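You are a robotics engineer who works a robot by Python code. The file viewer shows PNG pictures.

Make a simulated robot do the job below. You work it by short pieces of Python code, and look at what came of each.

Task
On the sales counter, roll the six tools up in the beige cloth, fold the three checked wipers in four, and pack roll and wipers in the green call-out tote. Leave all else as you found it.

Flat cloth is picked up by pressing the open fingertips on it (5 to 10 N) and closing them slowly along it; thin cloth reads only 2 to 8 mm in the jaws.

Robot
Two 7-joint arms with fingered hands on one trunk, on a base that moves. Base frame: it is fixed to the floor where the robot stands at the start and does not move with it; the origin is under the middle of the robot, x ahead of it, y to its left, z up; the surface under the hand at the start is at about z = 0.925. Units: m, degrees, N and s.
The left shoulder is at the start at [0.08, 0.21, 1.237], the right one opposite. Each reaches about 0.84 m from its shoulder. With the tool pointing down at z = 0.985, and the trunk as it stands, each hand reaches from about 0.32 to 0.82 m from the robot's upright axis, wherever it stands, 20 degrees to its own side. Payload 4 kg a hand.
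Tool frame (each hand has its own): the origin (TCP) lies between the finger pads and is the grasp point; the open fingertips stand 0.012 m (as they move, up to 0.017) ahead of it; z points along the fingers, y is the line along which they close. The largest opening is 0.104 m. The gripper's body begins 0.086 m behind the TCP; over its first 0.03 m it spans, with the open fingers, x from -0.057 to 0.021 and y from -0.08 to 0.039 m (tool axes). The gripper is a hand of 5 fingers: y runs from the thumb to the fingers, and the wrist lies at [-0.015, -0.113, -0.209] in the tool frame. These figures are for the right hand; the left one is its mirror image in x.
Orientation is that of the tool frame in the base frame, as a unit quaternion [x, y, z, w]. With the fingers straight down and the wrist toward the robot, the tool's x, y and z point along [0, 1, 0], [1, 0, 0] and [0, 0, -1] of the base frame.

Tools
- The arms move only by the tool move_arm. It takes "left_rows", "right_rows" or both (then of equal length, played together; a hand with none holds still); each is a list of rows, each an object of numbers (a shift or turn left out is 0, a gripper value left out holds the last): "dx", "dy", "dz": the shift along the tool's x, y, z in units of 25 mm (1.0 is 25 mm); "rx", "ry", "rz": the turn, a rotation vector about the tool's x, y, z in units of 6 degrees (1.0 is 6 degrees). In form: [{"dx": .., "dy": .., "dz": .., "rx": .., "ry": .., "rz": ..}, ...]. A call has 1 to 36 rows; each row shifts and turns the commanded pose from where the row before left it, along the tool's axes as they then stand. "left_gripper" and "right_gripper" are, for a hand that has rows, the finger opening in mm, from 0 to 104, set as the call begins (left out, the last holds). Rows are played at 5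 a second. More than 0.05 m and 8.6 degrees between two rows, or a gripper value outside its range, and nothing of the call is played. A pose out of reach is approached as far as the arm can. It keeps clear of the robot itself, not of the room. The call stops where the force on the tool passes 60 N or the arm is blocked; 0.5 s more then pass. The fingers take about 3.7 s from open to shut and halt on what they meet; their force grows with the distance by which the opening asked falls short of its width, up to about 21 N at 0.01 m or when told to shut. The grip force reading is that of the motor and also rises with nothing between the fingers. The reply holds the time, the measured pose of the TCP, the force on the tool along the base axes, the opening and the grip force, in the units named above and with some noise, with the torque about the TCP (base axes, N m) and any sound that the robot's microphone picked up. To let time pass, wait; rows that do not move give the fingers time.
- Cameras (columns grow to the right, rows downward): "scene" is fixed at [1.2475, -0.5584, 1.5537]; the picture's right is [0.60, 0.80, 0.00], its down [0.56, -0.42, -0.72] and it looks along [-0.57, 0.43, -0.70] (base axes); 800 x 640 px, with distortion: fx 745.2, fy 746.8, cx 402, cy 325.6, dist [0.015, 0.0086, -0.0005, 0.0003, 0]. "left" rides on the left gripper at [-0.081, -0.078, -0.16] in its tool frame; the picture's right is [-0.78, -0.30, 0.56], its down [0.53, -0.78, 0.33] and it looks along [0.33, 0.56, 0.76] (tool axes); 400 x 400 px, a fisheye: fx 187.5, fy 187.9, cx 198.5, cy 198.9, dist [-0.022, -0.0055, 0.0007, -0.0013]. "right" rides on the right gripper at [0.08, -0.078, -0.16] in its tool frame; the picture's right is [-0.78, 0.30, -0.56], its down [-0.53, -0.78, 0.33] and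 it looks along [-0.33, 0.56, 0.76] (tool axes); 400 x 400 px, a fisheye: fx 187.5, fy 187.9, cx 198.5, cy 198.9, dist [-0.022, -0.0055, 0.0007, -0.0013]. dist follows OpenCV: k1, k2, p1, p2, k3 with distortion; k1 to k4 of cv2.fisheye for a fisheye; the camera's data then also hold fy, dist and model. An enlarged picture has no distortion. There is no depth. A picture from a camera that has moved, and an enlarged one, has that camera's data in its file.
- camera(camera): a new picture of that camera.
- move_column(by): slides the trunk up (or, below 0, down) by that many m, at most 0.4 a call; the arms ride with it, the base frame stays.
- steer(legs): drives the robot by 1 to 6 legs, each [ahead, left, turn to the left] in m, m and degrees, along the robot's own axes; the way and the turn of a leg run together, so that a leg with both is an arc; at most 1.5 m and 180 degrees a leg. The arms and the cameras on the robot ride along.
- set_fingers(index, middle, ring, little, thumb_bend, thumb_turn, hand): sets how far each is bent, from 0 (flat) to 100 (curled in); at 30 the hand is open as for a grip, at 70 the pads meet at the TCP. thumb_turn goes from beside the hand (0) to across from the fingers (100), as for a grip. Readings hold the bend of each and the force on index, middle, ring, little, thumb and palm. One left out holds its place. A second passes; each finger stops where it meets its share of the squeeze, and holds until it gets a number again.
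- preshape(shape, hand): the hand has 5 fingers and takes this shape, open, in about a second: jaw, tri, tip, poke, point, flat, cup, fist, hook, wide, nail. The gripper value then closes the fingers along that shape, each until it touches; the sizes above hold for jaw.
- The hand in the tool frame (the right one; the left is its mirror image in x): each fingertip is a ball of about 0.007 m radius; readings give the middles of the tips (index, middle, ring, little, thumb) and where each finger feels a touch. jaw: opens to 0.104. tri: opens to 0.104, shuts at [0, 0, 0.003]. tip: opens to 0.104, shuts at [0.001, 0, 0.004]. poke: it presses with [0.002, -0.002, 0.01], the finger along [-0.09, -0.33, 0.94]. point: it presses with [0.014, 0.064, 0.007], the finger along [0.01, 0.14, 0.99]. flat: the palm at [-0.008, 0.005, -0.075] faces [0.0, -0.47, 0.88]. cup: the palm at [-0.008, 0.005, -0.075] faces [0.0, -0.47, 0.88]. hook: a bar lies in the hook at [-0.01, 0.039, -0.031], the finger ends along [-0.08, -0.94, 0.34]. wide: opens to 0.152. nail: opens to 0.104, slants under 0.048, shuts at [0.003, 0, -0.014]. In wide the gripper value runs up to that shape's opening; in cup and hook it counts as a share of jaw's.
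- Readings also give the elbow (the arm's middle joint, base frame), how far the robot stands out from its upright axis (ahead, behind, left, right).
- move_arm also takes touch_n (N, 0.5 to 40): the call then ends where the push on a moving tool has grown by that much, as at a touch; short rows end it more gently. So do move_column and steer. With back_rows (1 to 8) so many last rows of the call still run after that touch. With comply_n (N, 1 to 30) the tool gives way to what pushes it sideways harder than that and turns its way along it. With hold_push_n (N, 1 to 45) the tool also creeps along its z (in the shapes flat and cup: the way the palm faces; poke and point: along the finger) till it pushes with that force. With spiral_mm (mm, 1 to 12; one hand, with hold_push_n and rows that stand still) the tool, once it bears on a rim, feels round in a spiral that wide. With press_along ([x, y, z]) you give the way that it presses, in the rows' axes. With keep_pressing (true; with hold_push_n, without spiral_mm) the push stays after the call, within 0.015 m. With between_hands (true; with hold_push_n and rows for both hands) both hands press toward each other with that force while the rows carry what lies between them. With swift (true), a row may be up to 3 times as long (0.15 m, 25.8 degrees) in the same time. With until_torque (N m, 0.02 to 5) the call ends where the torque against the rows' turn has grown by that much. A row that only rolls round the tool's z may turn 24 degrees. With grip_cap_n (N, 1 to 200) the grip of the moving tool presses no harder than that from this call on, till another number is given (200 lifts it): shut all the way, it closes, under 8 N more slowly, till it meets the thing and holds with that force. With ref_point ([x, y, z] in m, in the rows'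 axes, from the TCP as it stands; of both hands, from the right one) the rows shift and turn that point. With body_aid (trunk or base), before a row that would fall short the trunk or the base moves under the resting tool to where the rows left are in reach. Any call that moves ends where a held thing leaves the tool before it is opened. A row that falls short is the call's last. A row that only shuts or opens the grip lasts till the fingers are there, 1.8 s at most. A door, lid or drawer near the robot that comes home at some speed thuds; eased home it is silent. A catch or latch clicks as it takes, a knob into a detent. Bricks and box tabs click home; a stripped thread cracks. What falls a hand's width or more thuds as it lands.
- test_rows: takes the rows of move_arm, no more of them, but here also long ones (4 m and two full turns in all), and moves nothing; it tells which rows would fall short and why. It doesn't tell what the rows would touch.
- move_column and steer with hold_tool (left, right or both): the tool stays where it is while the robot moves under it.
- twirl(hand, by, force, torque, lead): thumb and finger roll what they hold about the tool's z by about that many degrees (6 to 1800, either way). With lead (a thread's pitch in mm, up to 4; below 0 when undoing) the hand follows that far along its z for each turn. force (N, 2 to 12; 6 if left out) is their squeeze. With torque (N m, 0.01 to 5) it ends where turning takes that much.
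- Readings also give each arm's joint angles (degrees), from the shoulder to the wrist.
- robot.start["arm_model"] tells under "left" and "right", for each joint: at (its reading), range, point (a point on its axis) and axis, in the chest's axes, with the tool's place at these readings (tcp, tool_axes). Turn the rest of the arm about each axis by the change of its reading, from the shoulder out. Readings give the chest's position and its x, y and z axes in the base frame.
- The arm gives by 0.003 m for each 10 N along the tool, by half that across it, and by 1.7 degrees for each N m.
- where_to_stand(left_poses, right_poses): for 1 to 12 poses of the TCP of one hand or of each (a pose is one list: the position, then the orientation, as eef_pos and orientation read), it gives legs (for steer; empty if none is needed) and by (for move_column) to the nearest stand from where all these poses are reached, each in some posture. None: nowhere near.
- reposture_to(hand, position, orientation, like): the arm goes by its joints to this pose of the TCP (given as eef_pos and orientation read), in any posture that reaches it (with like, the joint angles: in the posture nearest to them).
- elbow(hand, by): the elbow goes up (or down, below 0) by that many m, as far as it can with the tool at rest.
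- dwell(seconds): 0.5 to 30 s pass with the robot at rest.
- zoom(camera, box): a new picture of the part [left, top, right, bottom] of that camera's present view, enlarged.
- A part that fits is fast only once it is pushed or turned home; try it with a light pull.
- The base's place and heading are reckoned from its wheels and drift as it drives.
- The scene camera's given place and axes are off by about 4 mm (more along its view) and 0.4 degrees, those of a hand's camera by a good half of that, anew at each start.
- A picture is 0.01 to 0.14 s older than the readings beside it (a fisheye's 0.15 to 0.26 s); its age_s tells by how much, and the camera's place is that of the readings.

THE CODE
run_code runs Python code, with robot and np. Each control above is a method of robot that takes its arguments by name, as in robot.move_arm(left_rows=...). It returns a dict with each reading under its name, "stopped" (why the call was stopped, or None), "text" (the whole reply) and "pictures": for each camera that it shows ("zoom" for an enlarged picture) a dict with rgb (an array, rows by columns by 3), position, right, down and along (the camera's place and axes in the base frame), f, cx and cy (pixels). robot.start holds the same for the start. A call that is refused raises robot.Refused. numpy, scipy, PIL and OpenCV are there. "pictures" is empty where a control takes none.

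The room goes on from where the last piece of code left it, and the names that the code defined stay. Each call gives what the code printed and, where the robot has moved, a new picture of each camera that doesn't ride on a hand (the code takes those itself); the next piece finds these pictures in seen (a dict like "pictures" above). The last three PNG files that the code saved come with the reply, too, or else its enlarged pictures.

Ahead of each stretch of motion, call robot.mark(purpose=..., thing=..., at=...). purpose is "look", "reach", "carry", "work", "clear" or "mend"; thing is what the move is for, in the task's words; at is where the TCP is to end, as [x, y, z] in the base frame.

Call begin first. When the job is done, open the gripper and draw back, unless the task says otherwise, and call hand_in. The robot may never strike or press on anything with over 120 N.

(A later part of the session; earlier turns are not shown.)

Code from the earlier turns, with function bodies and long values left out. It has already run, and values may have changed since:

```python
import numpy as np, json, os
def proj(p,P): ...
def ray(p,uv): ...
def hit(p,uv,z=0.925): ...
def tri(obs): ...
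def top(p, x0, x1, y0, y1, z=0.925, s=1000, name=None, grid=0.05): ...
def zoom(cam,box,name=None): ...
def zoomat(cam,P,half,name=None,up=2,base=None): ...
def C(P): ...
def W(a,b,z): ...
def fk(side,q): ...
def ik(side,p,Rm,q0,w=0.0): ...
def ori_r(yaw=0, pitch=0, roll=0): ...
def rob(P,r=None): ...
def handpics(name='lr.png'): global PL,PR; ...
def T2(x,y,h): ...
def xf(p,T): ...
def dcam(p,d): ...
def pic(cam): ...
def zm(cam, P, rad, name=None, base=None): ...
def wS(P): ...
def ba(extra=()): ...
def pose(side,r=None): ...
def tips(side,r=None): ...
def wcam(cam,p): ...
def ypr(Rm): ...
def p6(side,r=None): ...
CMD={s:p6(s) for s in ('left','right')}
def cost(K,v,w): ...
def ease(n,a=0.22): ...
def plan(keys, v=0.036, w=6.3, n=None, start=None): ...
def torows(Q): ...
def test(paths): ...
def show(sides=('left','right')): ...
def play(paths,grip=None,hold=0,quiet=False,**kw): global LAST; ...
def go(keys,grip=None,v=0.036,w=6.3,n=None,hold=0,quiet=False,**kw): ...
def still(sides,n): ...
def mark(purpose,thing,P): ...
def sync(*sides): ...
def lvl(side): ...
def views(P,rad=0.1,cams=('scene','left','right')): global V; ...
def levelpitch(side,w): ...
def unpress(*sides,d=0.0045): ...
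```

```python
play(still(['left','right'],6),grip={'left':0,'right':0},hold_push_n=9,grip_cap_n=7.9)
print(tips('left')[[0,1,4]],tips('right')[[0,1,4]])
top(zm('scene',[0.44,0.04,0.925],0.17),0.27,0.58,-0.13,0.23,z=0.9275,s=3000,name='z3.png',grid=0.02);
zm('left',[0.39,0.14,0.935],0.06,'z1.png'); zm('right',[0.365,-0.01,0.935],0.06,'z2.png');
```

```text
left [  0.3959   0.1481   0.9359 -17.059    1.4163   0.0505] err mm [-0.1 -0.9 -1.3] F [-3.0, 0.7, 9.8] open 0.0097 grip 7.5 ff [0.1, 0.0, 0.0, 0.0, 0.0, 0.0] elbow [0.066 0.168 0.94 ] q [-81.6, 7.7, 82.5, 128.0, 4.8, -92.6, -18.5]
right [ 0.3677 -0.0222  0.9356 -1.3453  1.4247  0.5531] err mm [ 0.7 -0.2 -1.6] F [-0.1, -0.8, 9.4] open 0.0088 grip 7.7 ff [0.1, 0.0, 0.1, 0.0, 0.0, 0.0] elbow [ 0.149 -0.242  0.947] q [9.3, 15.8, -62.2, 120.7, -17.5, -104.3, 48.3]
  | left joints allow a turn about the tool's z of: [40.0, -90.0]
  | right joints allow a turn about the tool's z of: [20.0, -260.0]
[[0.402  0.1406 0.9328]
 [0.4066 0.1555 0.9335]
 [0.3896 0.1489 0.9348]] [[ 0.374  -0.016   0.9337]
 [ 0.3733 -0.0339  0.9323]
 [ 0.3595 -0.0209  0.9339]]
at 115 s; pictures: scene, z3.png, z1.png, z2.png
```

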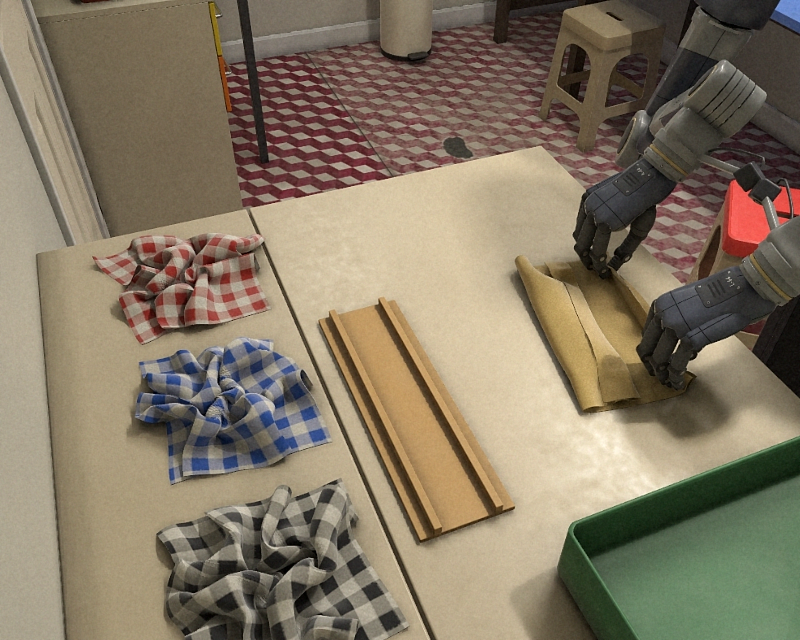

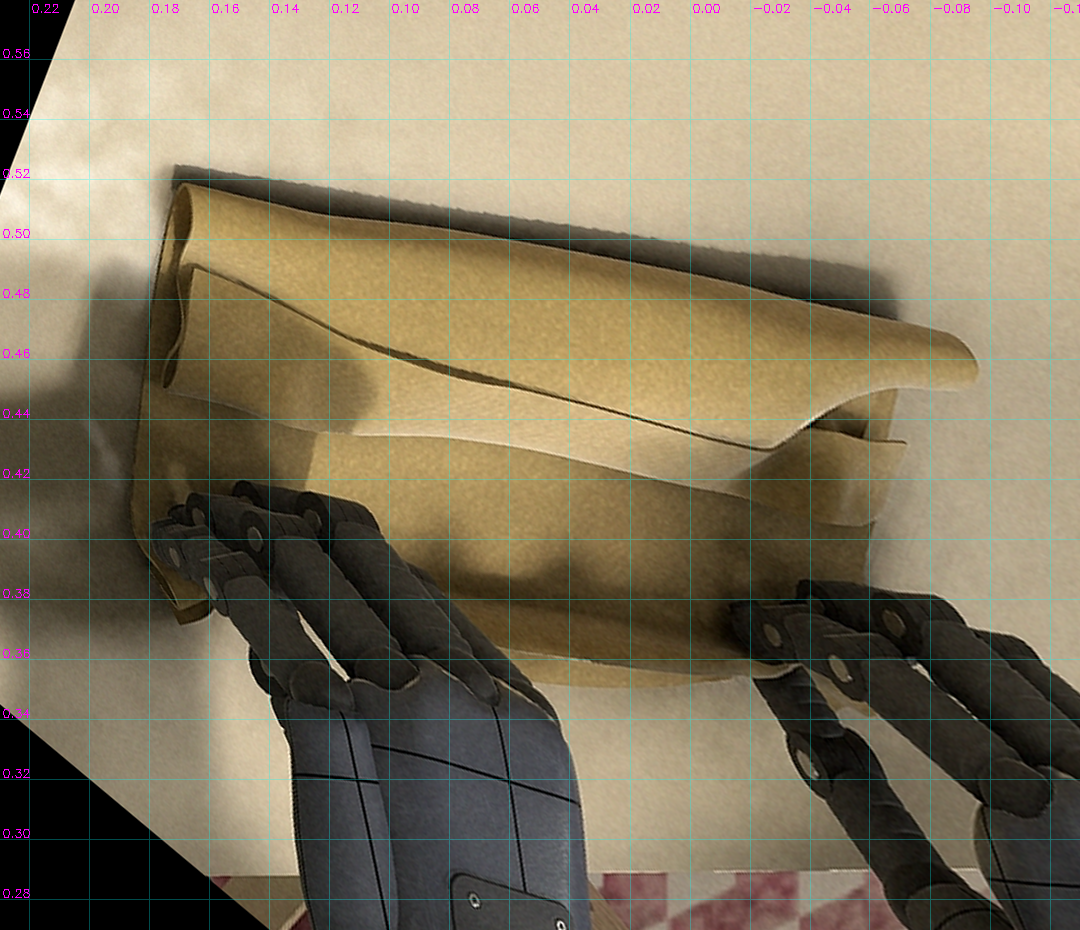

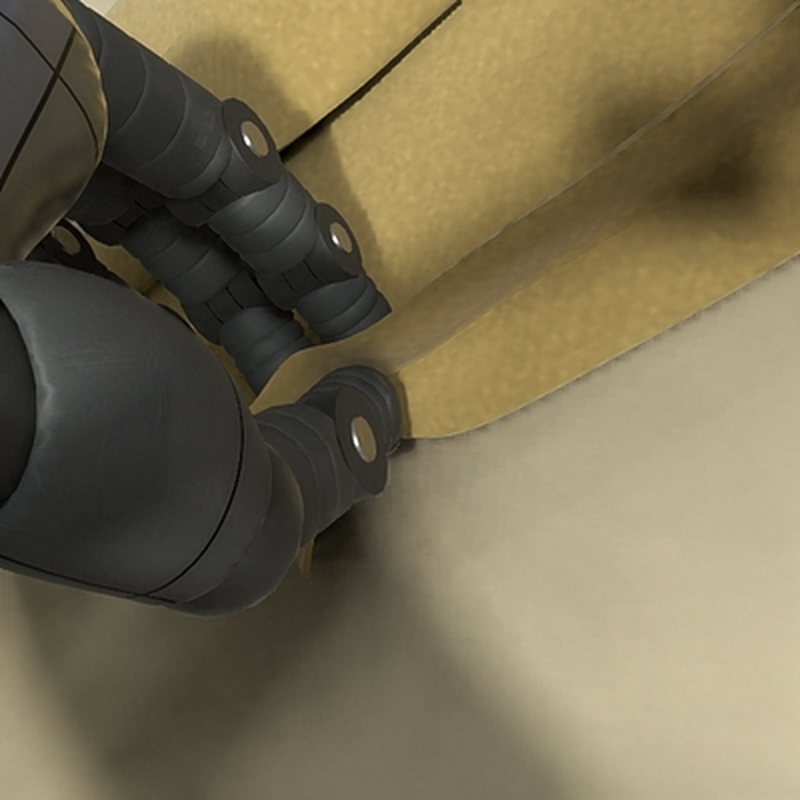

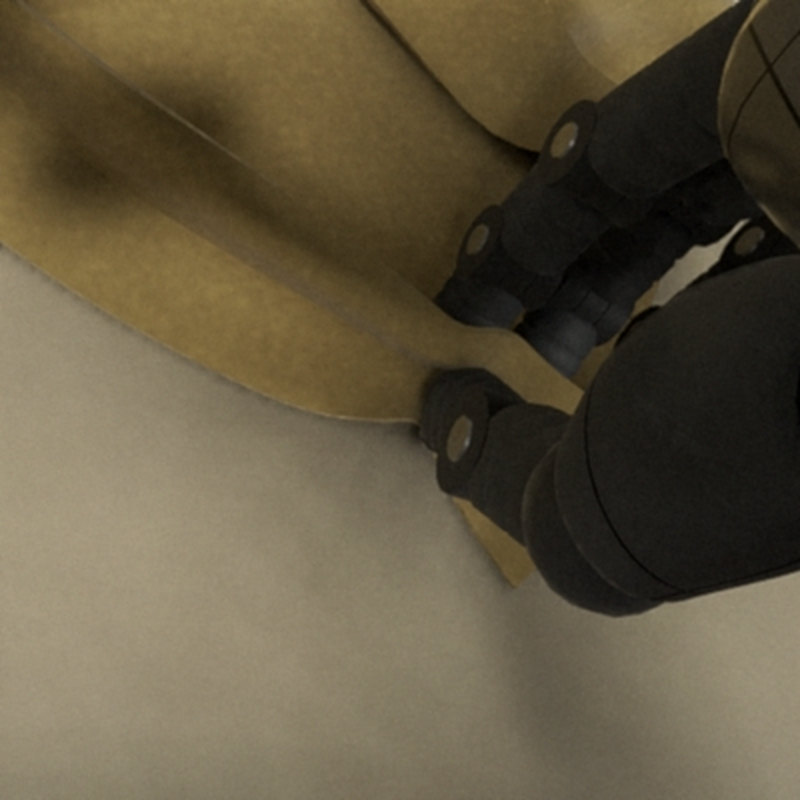

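```python
unpress('left','right')
f=np.array([0.983,-0.186]); H={'left':np.array([0.4755,0.133]),'right':np.array([0.4473,-0.037])}; YW={'left':-17,'right':-1.3}
wp=[(-0.069,0.045,4),(-0.036,0.072,2),(0.004,0.077,-5),(0.036,0.061,-14),(0.053,0.038,-22),(0.058,0.029,-25)]
keys={s:[np.r_[H[s]+f*a,0.925+h,YW[s],p,0] for a,h,p in wp] for s in H}
P=plan(keys,v=0.012,w=3)
r=test(P)
```

```text
every row is in reach
left fingertips at the last pose, as now bent (base frame): [[0.925, -0.08, 0.949], [0.94, -0.089, 0.949], [0.955, -0.097, 0.953], [0.964, -0.11, 0.963], [0.936, -0.072, 0.957]]
right fingertips at the last pose, as now bent (base frame): [[0.782, -0.011, 0.949], [0.765, -0.006, 0.949], [0.75, -0.001, 0.953], [0.733, -0.003, 0.963], [0.78, 0.002, 0.957]]
at 115 s; pictures: scene
```

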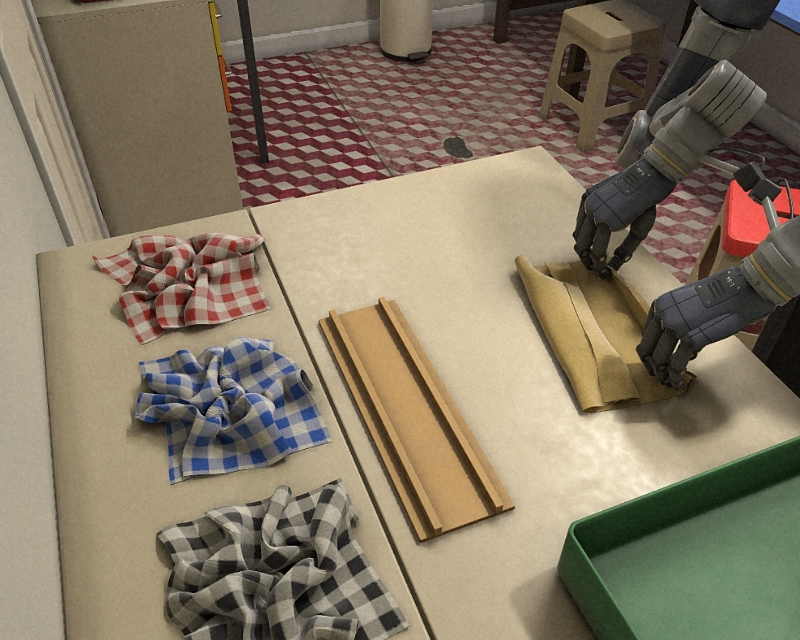

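```python
CAMT={'left':np.array([-0.081,-0.078,-0.16]),'right':np.array([0.08,-0.078,-0.16])}
def camgap(P): return np.round([np.linalg.norm(l[:3]+ori_r(*l[3:])@CAMT['left']-r[:3]-ori_r(*r[3:])@CAMT['right']) for l,r in zip(P['left'],P['right'])],3)
RL={'left':-1,'right':1}
keys={s:[np.r_[H[s]+f*a,0.925+h,YW[s],p,RL[s]*rl] for (a,h,p),rl in zip(wp,[2,4,6,8,9,9])] for s in H}
P=plan(keys,v=0.012,w=3); print(camgap(P))
r=test(P)
if 'every row' in r['text']:
    mark('work','the beige cloth (wind it over the tools)',P['left'][-1])
    play(P,grip_cap_n=10)
    views([0.49,0.05,0.945])
```

```text
[0.037 0.038 0.039 0.042 0.045 0.048 0.05  0.053 0.056 0.059 0.061 0.062 0.064 0.065 0.067 0.068 0.068 0.068 0.067 0.066 0.065 0.064]
every row is in reach
left fingertips at the last pose, as now bent (base frame): [[0.925, -0.08, 0.949], [0.94, -0.088, 0.947], [0.956, -0.095, 0.949], [0.967, -0.108, 0.956], [0.936, -0.071, 0.957]]
right fingertips at the last pose, as now bent (base frame): [[0.782, -0.011, 0.95], [0.766, -0.006, 0.948], [0.751, 0.001, 0.949], [0.733, 0.001, 0.957], [0.78, 0.002, 0.957]]
left [  0.5326   0.1224   0.9551 -17.0937 -25.5585  -8.954 ] err mm [0.1 0.2 1.1] F [-0.4, -0.6, -1.1] open 0.004 grip 10.6 ff [0.0, 0.1, 0.1, 0.1, 0.0, 0.1] elbow [0.279 0.069 1.06 ] q [-31.4, 56.3, 48.0, 74.6, -28.7, -107.2, -27.3]
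right [  0.5035  -0.0474   0.954   -1.4393 -25.4572   8.4871] err mm [-0.8  0.4 -0. ] F [-0.1, 1.0, -0.3] open 0.002 grip 10.1 ff [0.1, 0.1, 0.1, 0.1, 0.1, 0.0] elbow [ 0.284 -0.236  1.018] q [3.7, 46.3, -31.4, 82.5, 24.9, -107.7, 38.8]
  | left joints allow a turn about the tool's z of: [90.0, -100.0]
  | right joints allow a turn about the tool's z of: [90.0, -120.0]
at 120 s; pictures: scene, z1.png, z2.png, z3.png
```

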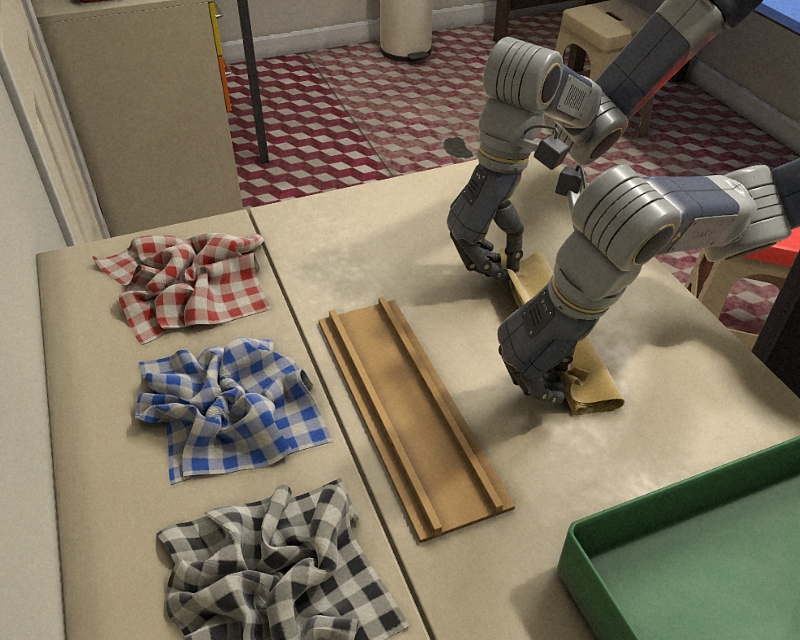

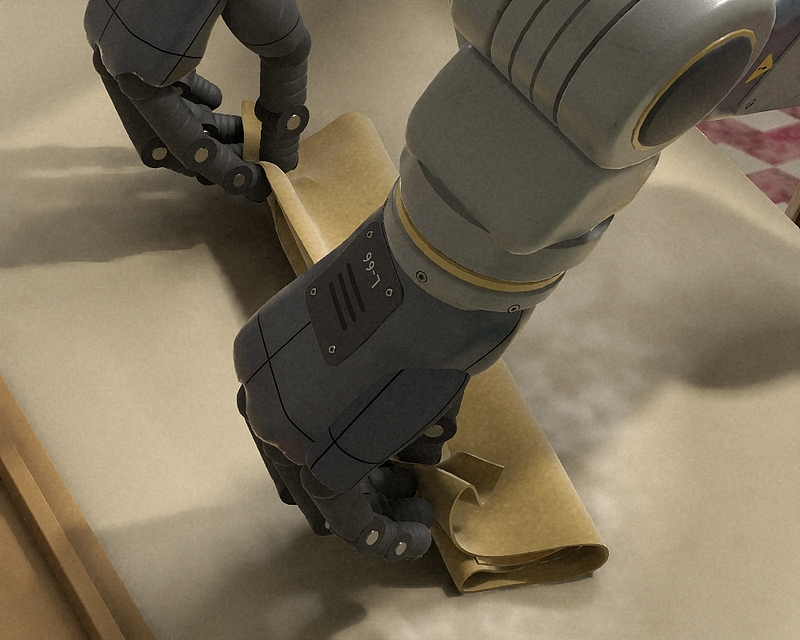

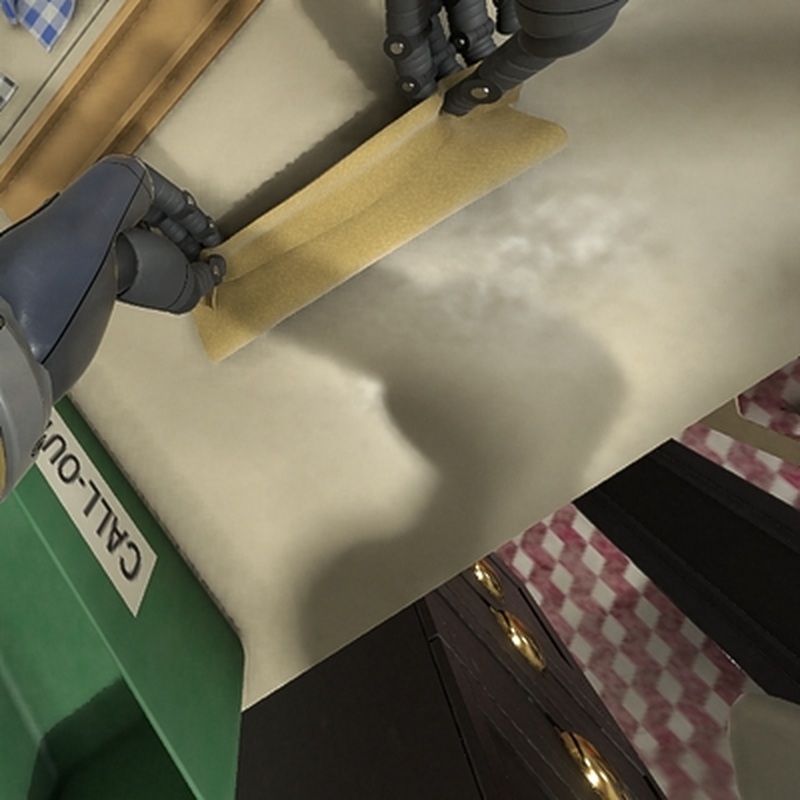

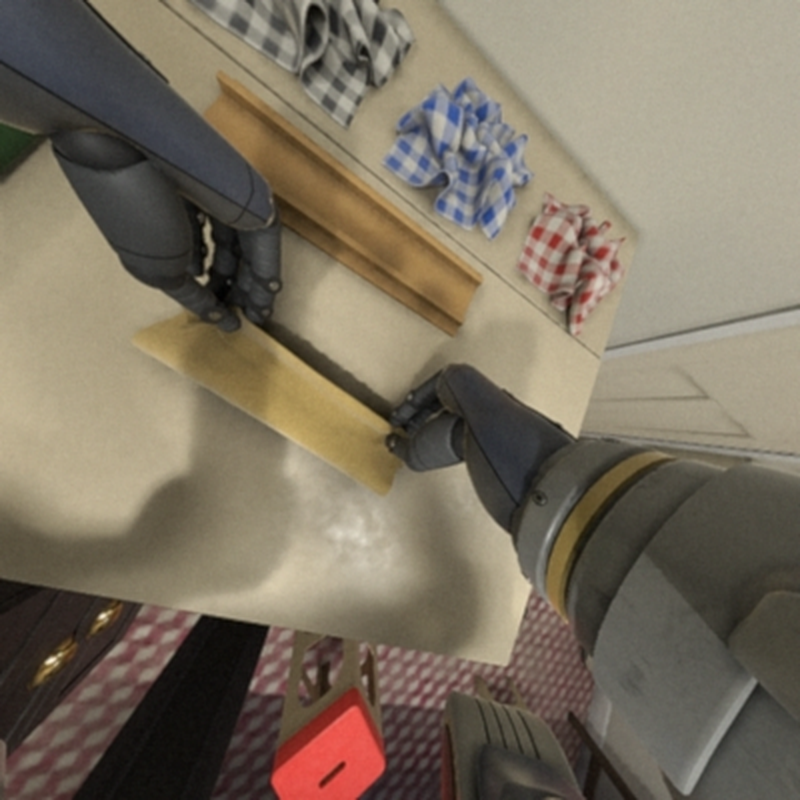

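```python
top(zm('scene',[0.49,0.05,0.935],0.14),0.39,0.58,-0.11,0.22,z=0.935,s=3500,name='z1.png',grid=0.02);
top(zm('left',[0.48,0.05,0.935],0.10),0.39,0.58,-0.11,0.22,z=0.935,s=3500,name='z2.png',grid=0.02);
zm('scene',[0.49,0.17,0.935],0.045,'z3.png');
```

```text
at 120 s; pictures: z1.png, z2.png, z3.png
```

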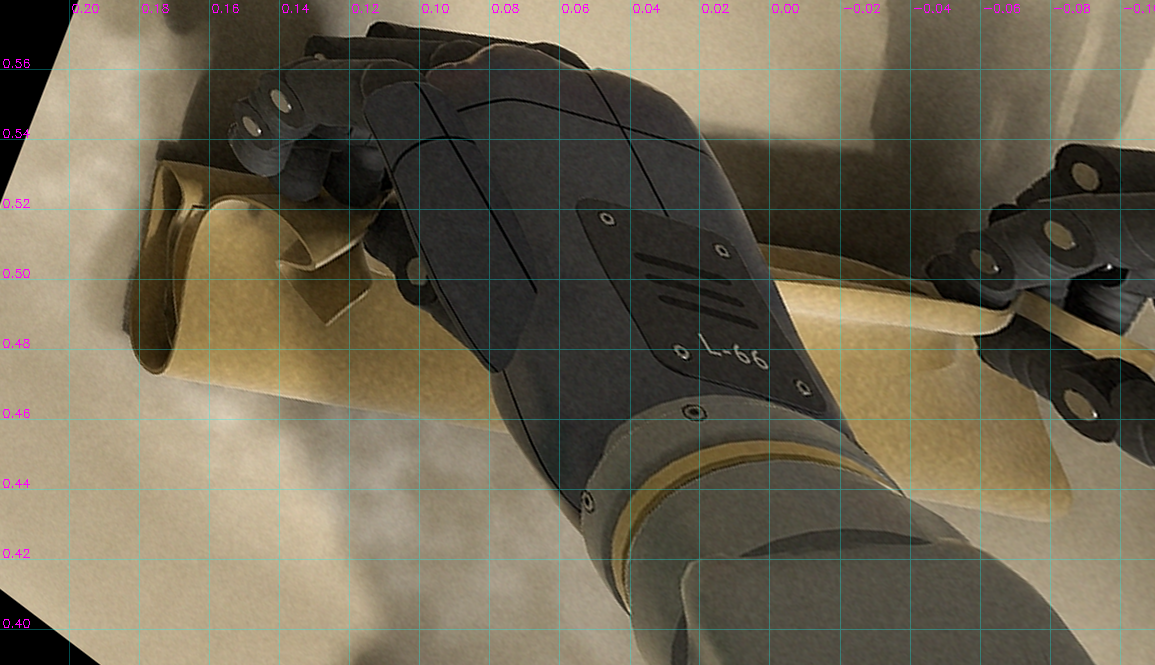

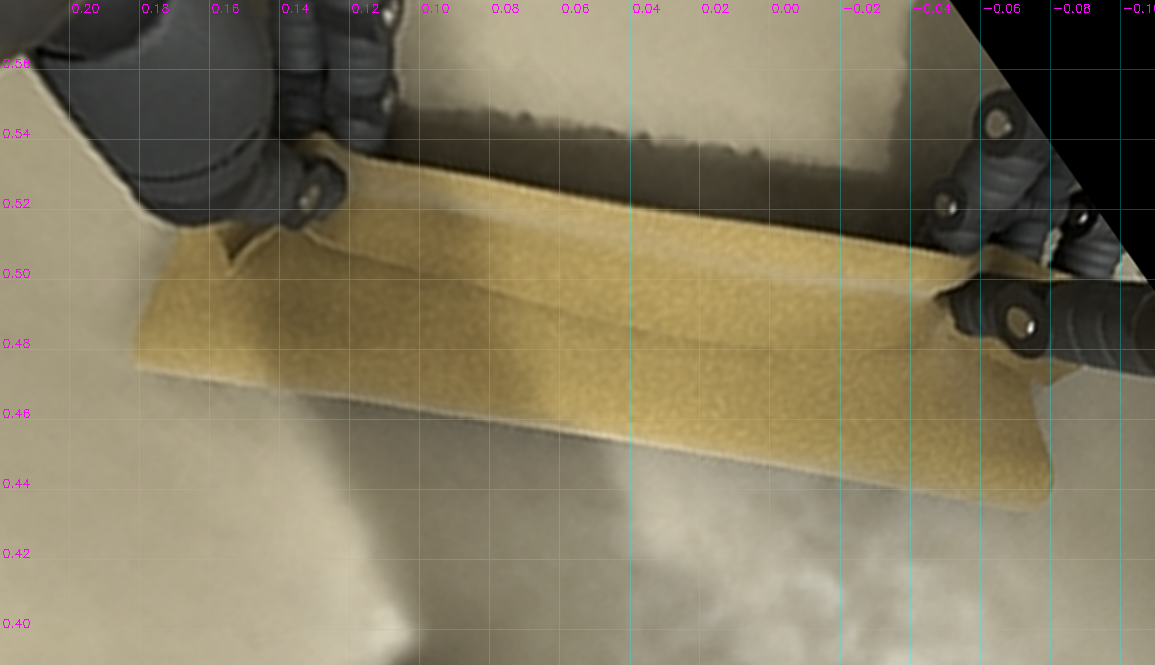

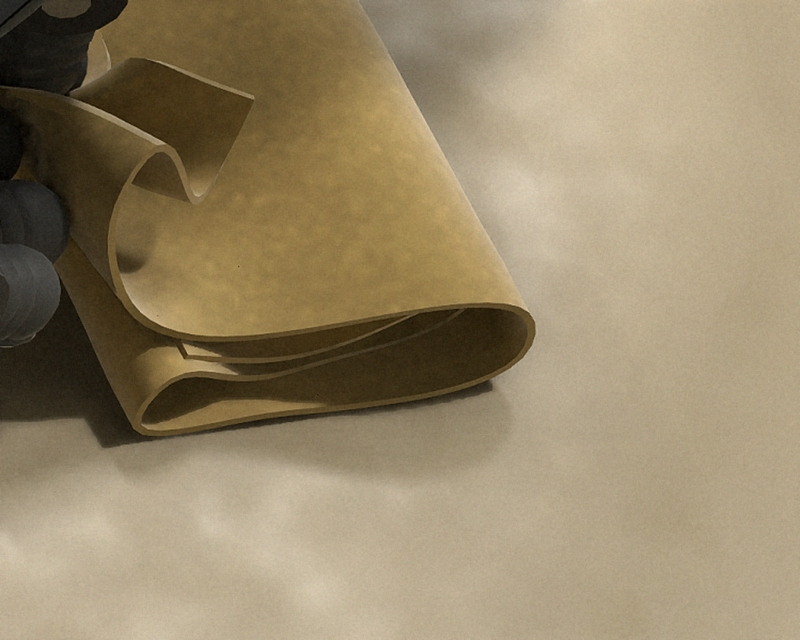

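```python
mark('clear','the beige cloth',[0.56,0.125,0.99])
keys={s:[np.r_[H[s]+f*0.071,0.953,YW[s],-20,RL[s]*8]] for s in H}
go(keys,n=4,hold=1,grip={'left':34,'right':34},quiet=True)
keys={s:[np.r_[H[s]+f*0.088,0.951,YW[s],-10,RL[s]*7],np.r_[H[s]+f*0.10,0.962,YW[s],-3,RL[s]*6],np.r_[H[s]+f*0.085+[0,-RL[s]*0.01],0.995,YW[s],0,RL[s]*5]] for s in H}
P=plan(keys,v=0.01,w=4); print(camgap(P)); play(P)
views([0.50,0.05,0.94])
```

```text
[0.063 0.063 0.064 0.065 0.066 0.066 0.067 0.069 0.074 0.079 0.082]
left [  0.5598   0.1275   0.9955 -17.116   -0.6003  -4.9453] err mm [0.8 0.3 0.5] F [0.1, -0.8, -0.6] open 0.0337 grip 0.1 ff [0.0, 0.0, 0.0, 0.0, 0.0, 0.1] elbow [0.249 0.061 1.036] q [-37.0, 50.3, 51.0, 93.7, -16.2, -96.1, -34.4]
right [ 0.5304 -0.0622  0.9953 -1.3355 -0.4614  4.7968] err mm [-0.4  0.6  0.3] F [-0.9, -0.4, -0.3] open 0.0352 grip 0.0 ff [0.0, 0.0, 0.0, 0.0, 0.0, 0.1] elbow [ 0.261 -0.25   1.   ] q [7.9, 41.0, -37.5, 99.4, 9.2, -98.3, 36.7]
  | left joints allow a turn about the tool's z of: [120.0, -150.0]
  | right joints allow a turn about the tool's z of: [40.0, -200.0]
at 124 s; pictures: scene, z1.png, z2.png, z3.png
```

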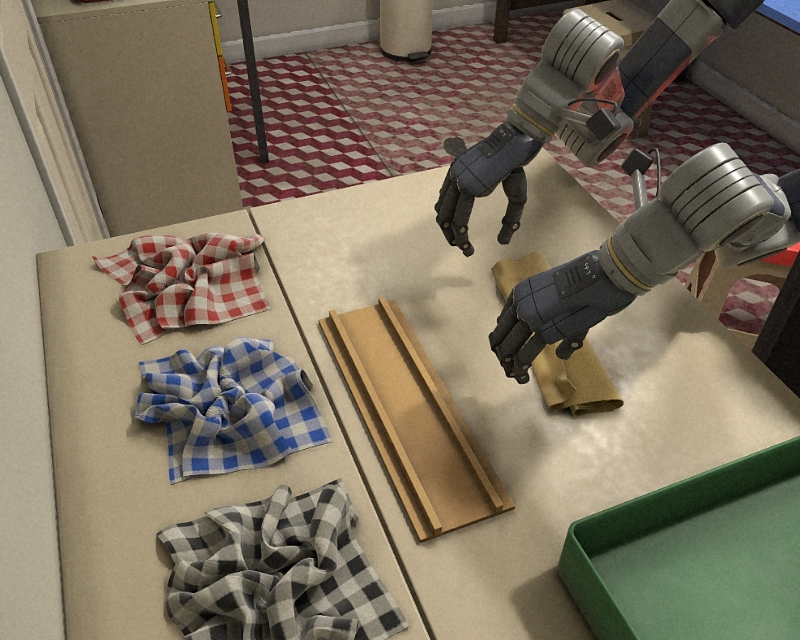

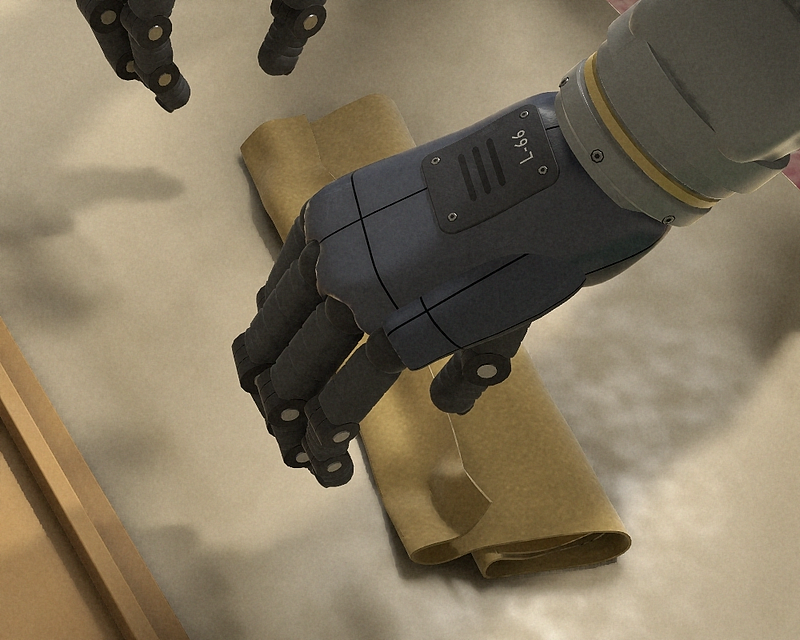

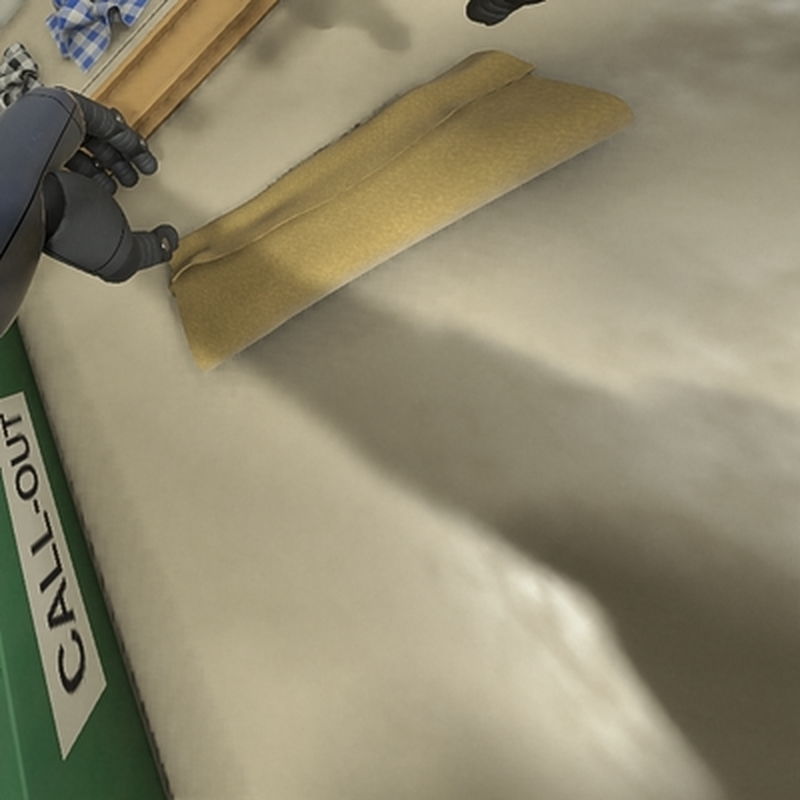

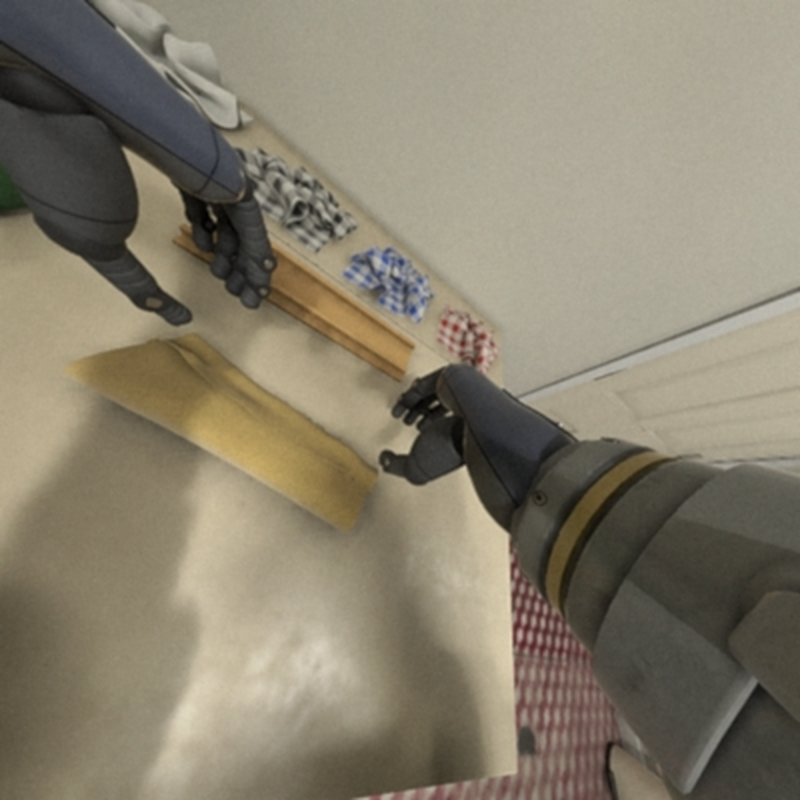

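```python
sync('left','right')
Gl=zm('left',[0.515,0.05,0.94],0.075); Gr=zm('right',[0.515,0.05,0.94],0.075); Gs=zm('scene',[0.51,0.05,0.94],0.12)
for i,g in enumerate([Gl,Gr,Gs]): top(g,0.42,0.58,-0.11,0.21,z=0.945,s=4000,name=f'z{i+1}.png',grid=0.02)
print(Gl['position'],Gr['position'],Gs['position'])
```

```text
[0.4659 0.0863 1.1628] [0.4559 0.0066 1.1602] [0.8913 0.5781 1.5527]
at 124 s; pictures: z1.png, z2.png, z3.png
```

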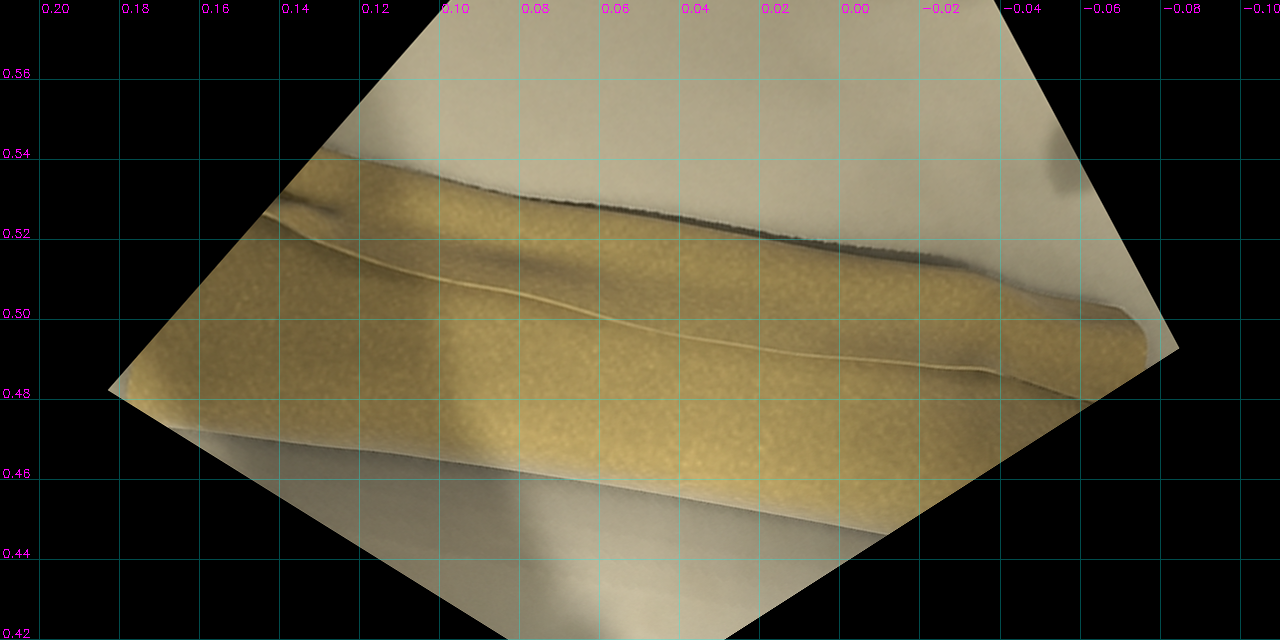

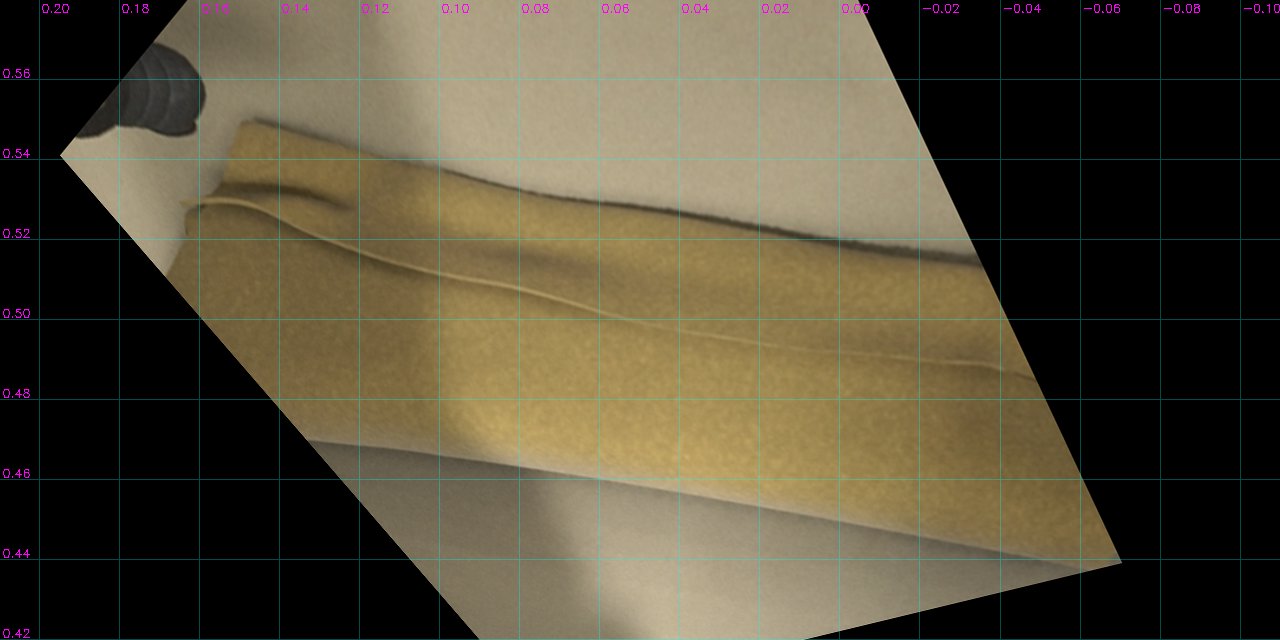

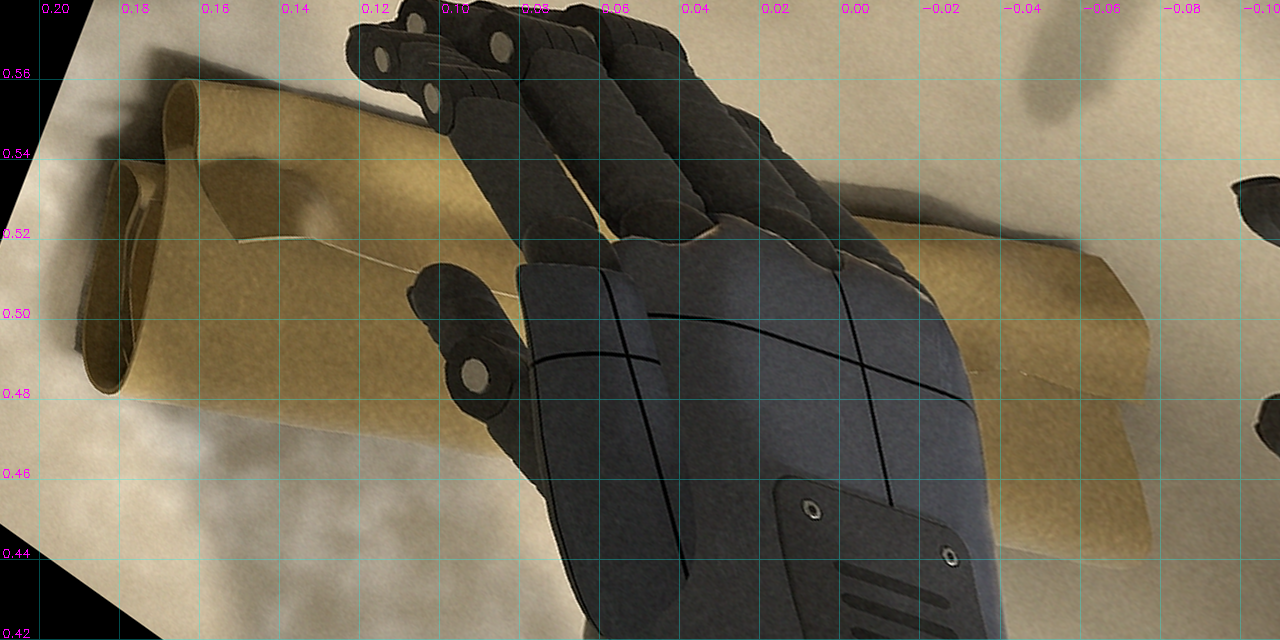

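```python
def thumbat(P,yaw,pitch,roll,w):
    return np.r_[np.array(P)-ori_r(yaw,pitch,roll)@np.array([0,-(w/2000+0.007),0.0028]),yaw,pitch,roll]
o=(-12,14,0)
mark('work','the beige cloth (open its folded hem)',thumbat([0.52,-0.085,0.941],*o,60))
P=plan({'left':[thumbat([0.513,0.146,0.972],*o,60),thumbat([0.511,0.145,0.950],*o,60)],'right':[[0.52,-0.17,1.02,0,3,3],[0.50,-0.29,1.03,0,5,0]]},v=0.03)
print(camgap(P)); play(P,grip={'left':60},quiet=True)
P=plan({'left':[thumbat([0.535,0.142,0.9485],*o,60),thumbat([0.557,0.135,0.942],*o,60),thumbat([0.552,0.11,0.941],*o,60)]},v=0.008)
play(P); print(tips('left')[4])
views([0.53,0.08,0.94],0.08,cams=('scene','left'))
```

```text
[0.081 0.09  0.113 0.142 0.17  0.197 0.223 0.249 0.275 0.295 0.304]
left [  0.586    0.1017   0.9533 -11.9484  14.1544   0.0969] err mm [-0.4 -1.   0.6] F [-0.2, -0.3, 0.3] open 0.0585 grip 0.0 ff [0.1, 0.0, 0.0, 0.0, 0.0, 0.0] elbow [0.177 0.065 0.991] q [-50.4, 36.8, 57.4, 96.6, -10.4, -68.4, -27.6]
  | left joints allow a turn about the tool's z of: [180.0, -180.0]
[0.5504 0.1087 0.9405]
at 130 s; pictures: scene, z1.png, z2.png
```

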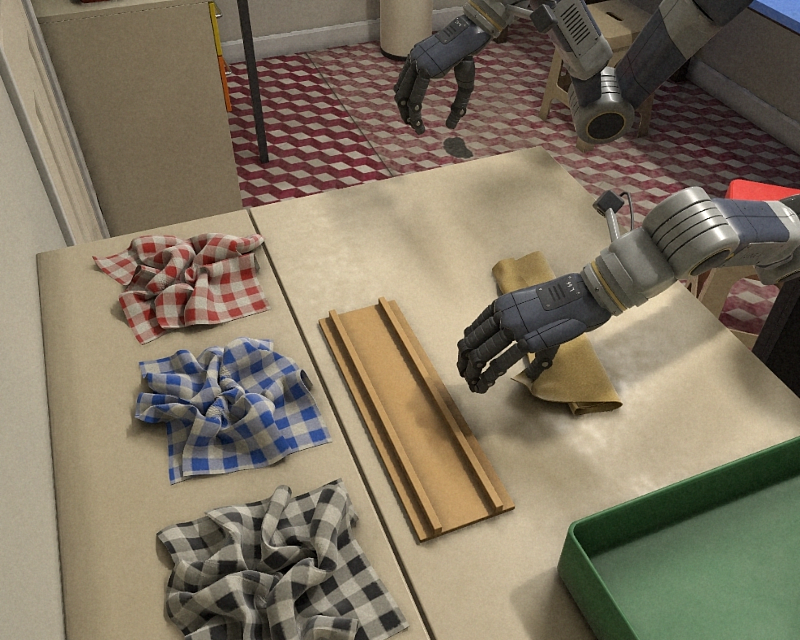

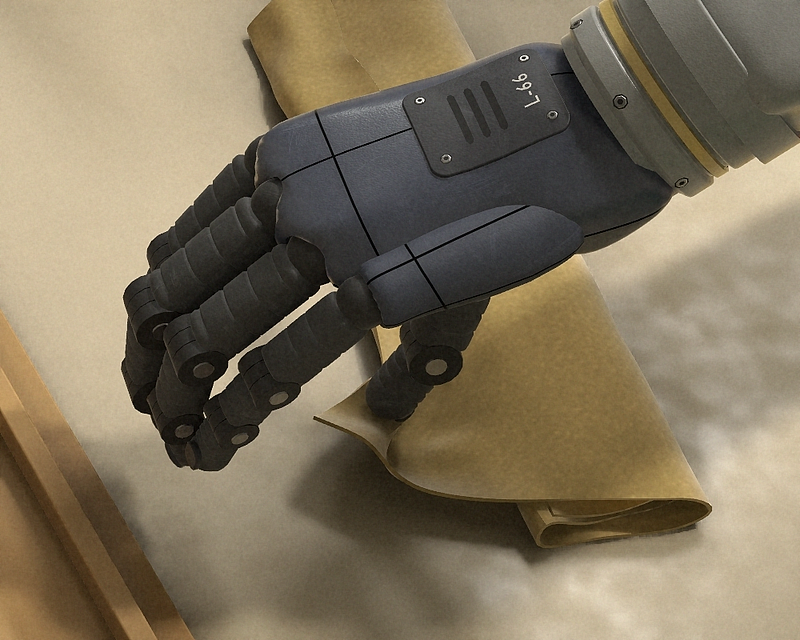

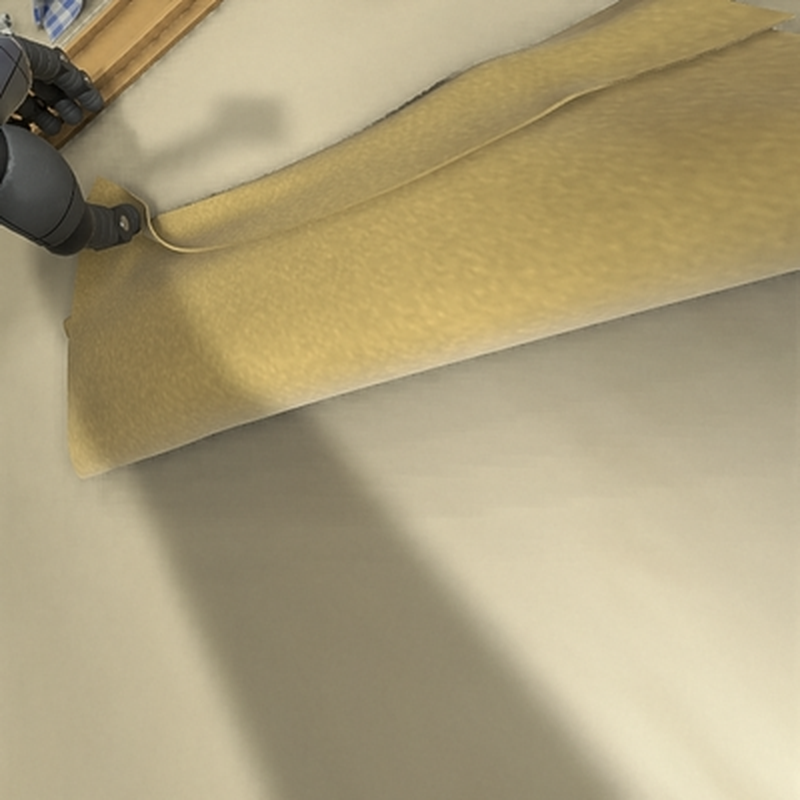

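```python
P=plan({'left':[thumbat([0.536,0.06,0.9415],*o,60),thumbat([0.524,0.0,0.9415],*o,60),thumbat([0.517,-0.05,0.941],*o,60),thumbat([0.518,-0.085,0.942],*o,60),thumbat([0.52,-0.095,0.97],*o,60)]},v=0.012)
play(P); print(tips('left')[4])
views([0.52,0.04,0.94],0.1,cams=('scene','right'))
```

```text
left [  0.5545  -0.1034   0.9826 -11.9449  14.0438   0.0695] err mm [ 0.  -1.1  0.9] F [0.0, 0.7, -0.7] open 0.0585 grip 0.1 ff [0.0, 0.0, 0.0, 0.0, 0.1, 0.1] elbow [0.135 0.002 1.025] q [-71.0, 47.3, 50.1, 84.1, -40.4, -62.5, 2.9]
  | left joints allow a turn about the tool's z of: [140.0, -110.0]
[ 0.5188 -0.0964  0.9699]
at 136 s; pictures: scene, z1.png, z2.png
```

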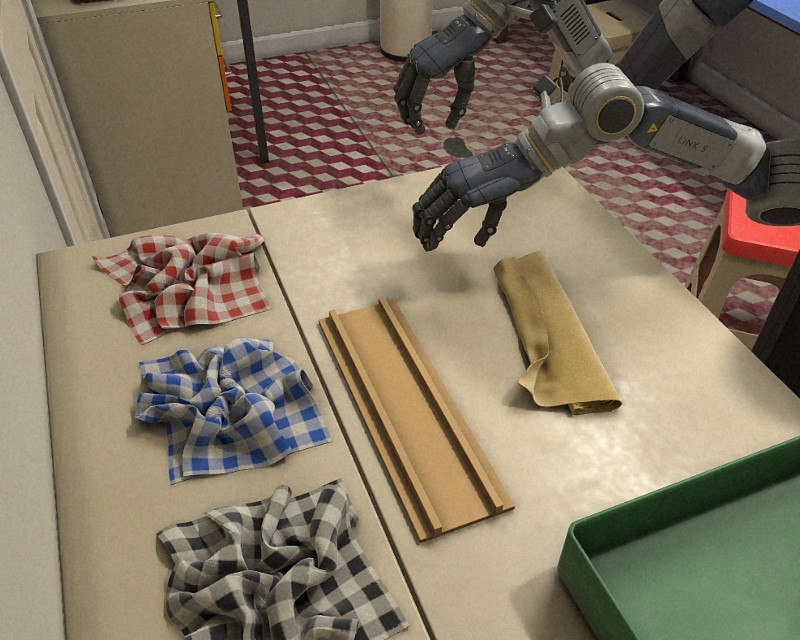

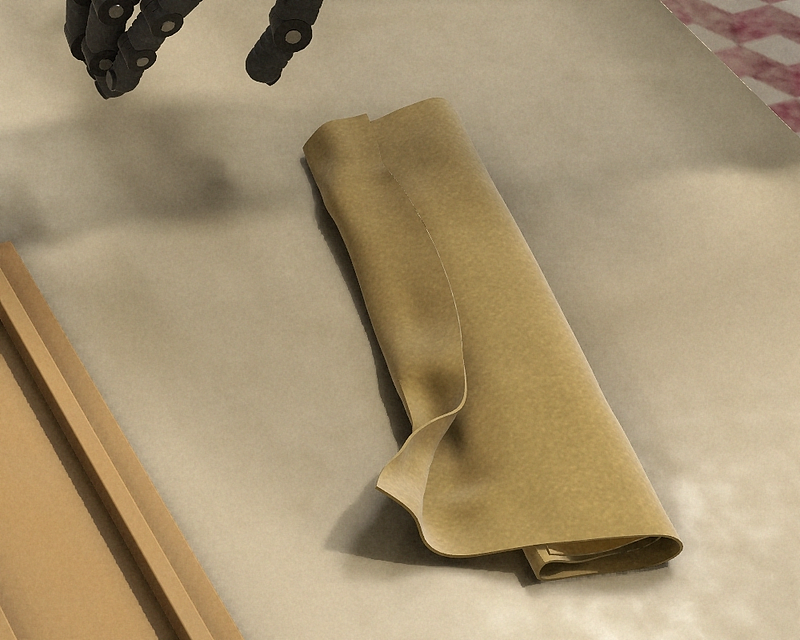

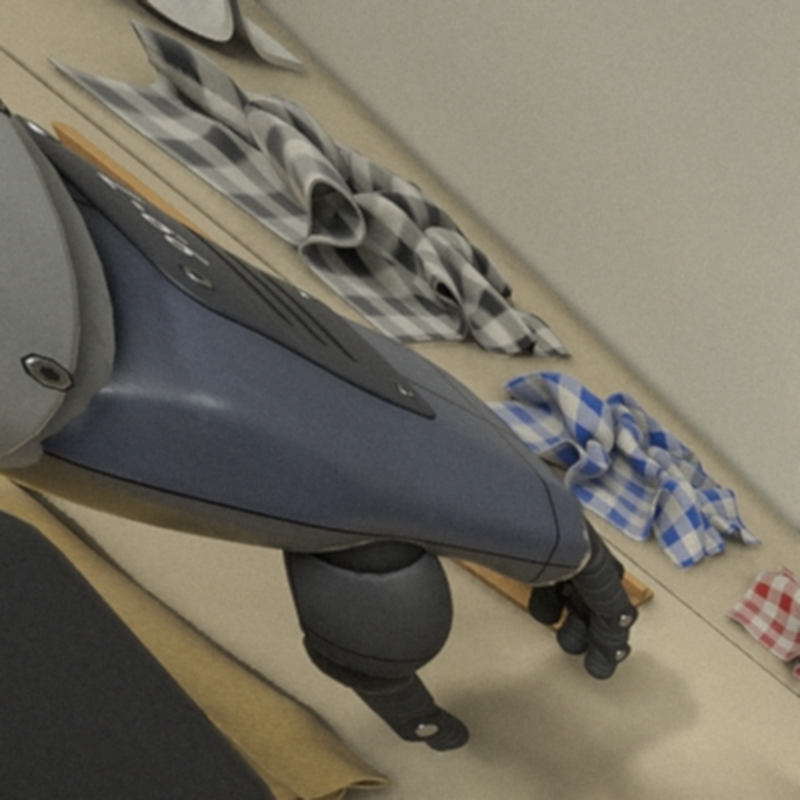

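```python
Gl=zm('left',[0.515,0.04,0.945],0.07,'z1.png'); Gs=zm('scene',[0.52,0.05,0.94],0.11,'z2.png')
top(Gs,0.42,0.60,-0.11,0.21,z=0.947,s=4000,name='z3.png',grid=0.02); print(Gl['position'])
```

```text
[ 0.4242 -0.1587  1.119 ]
at 136 s; pictures: z1.png, z2.png, z3.png
```

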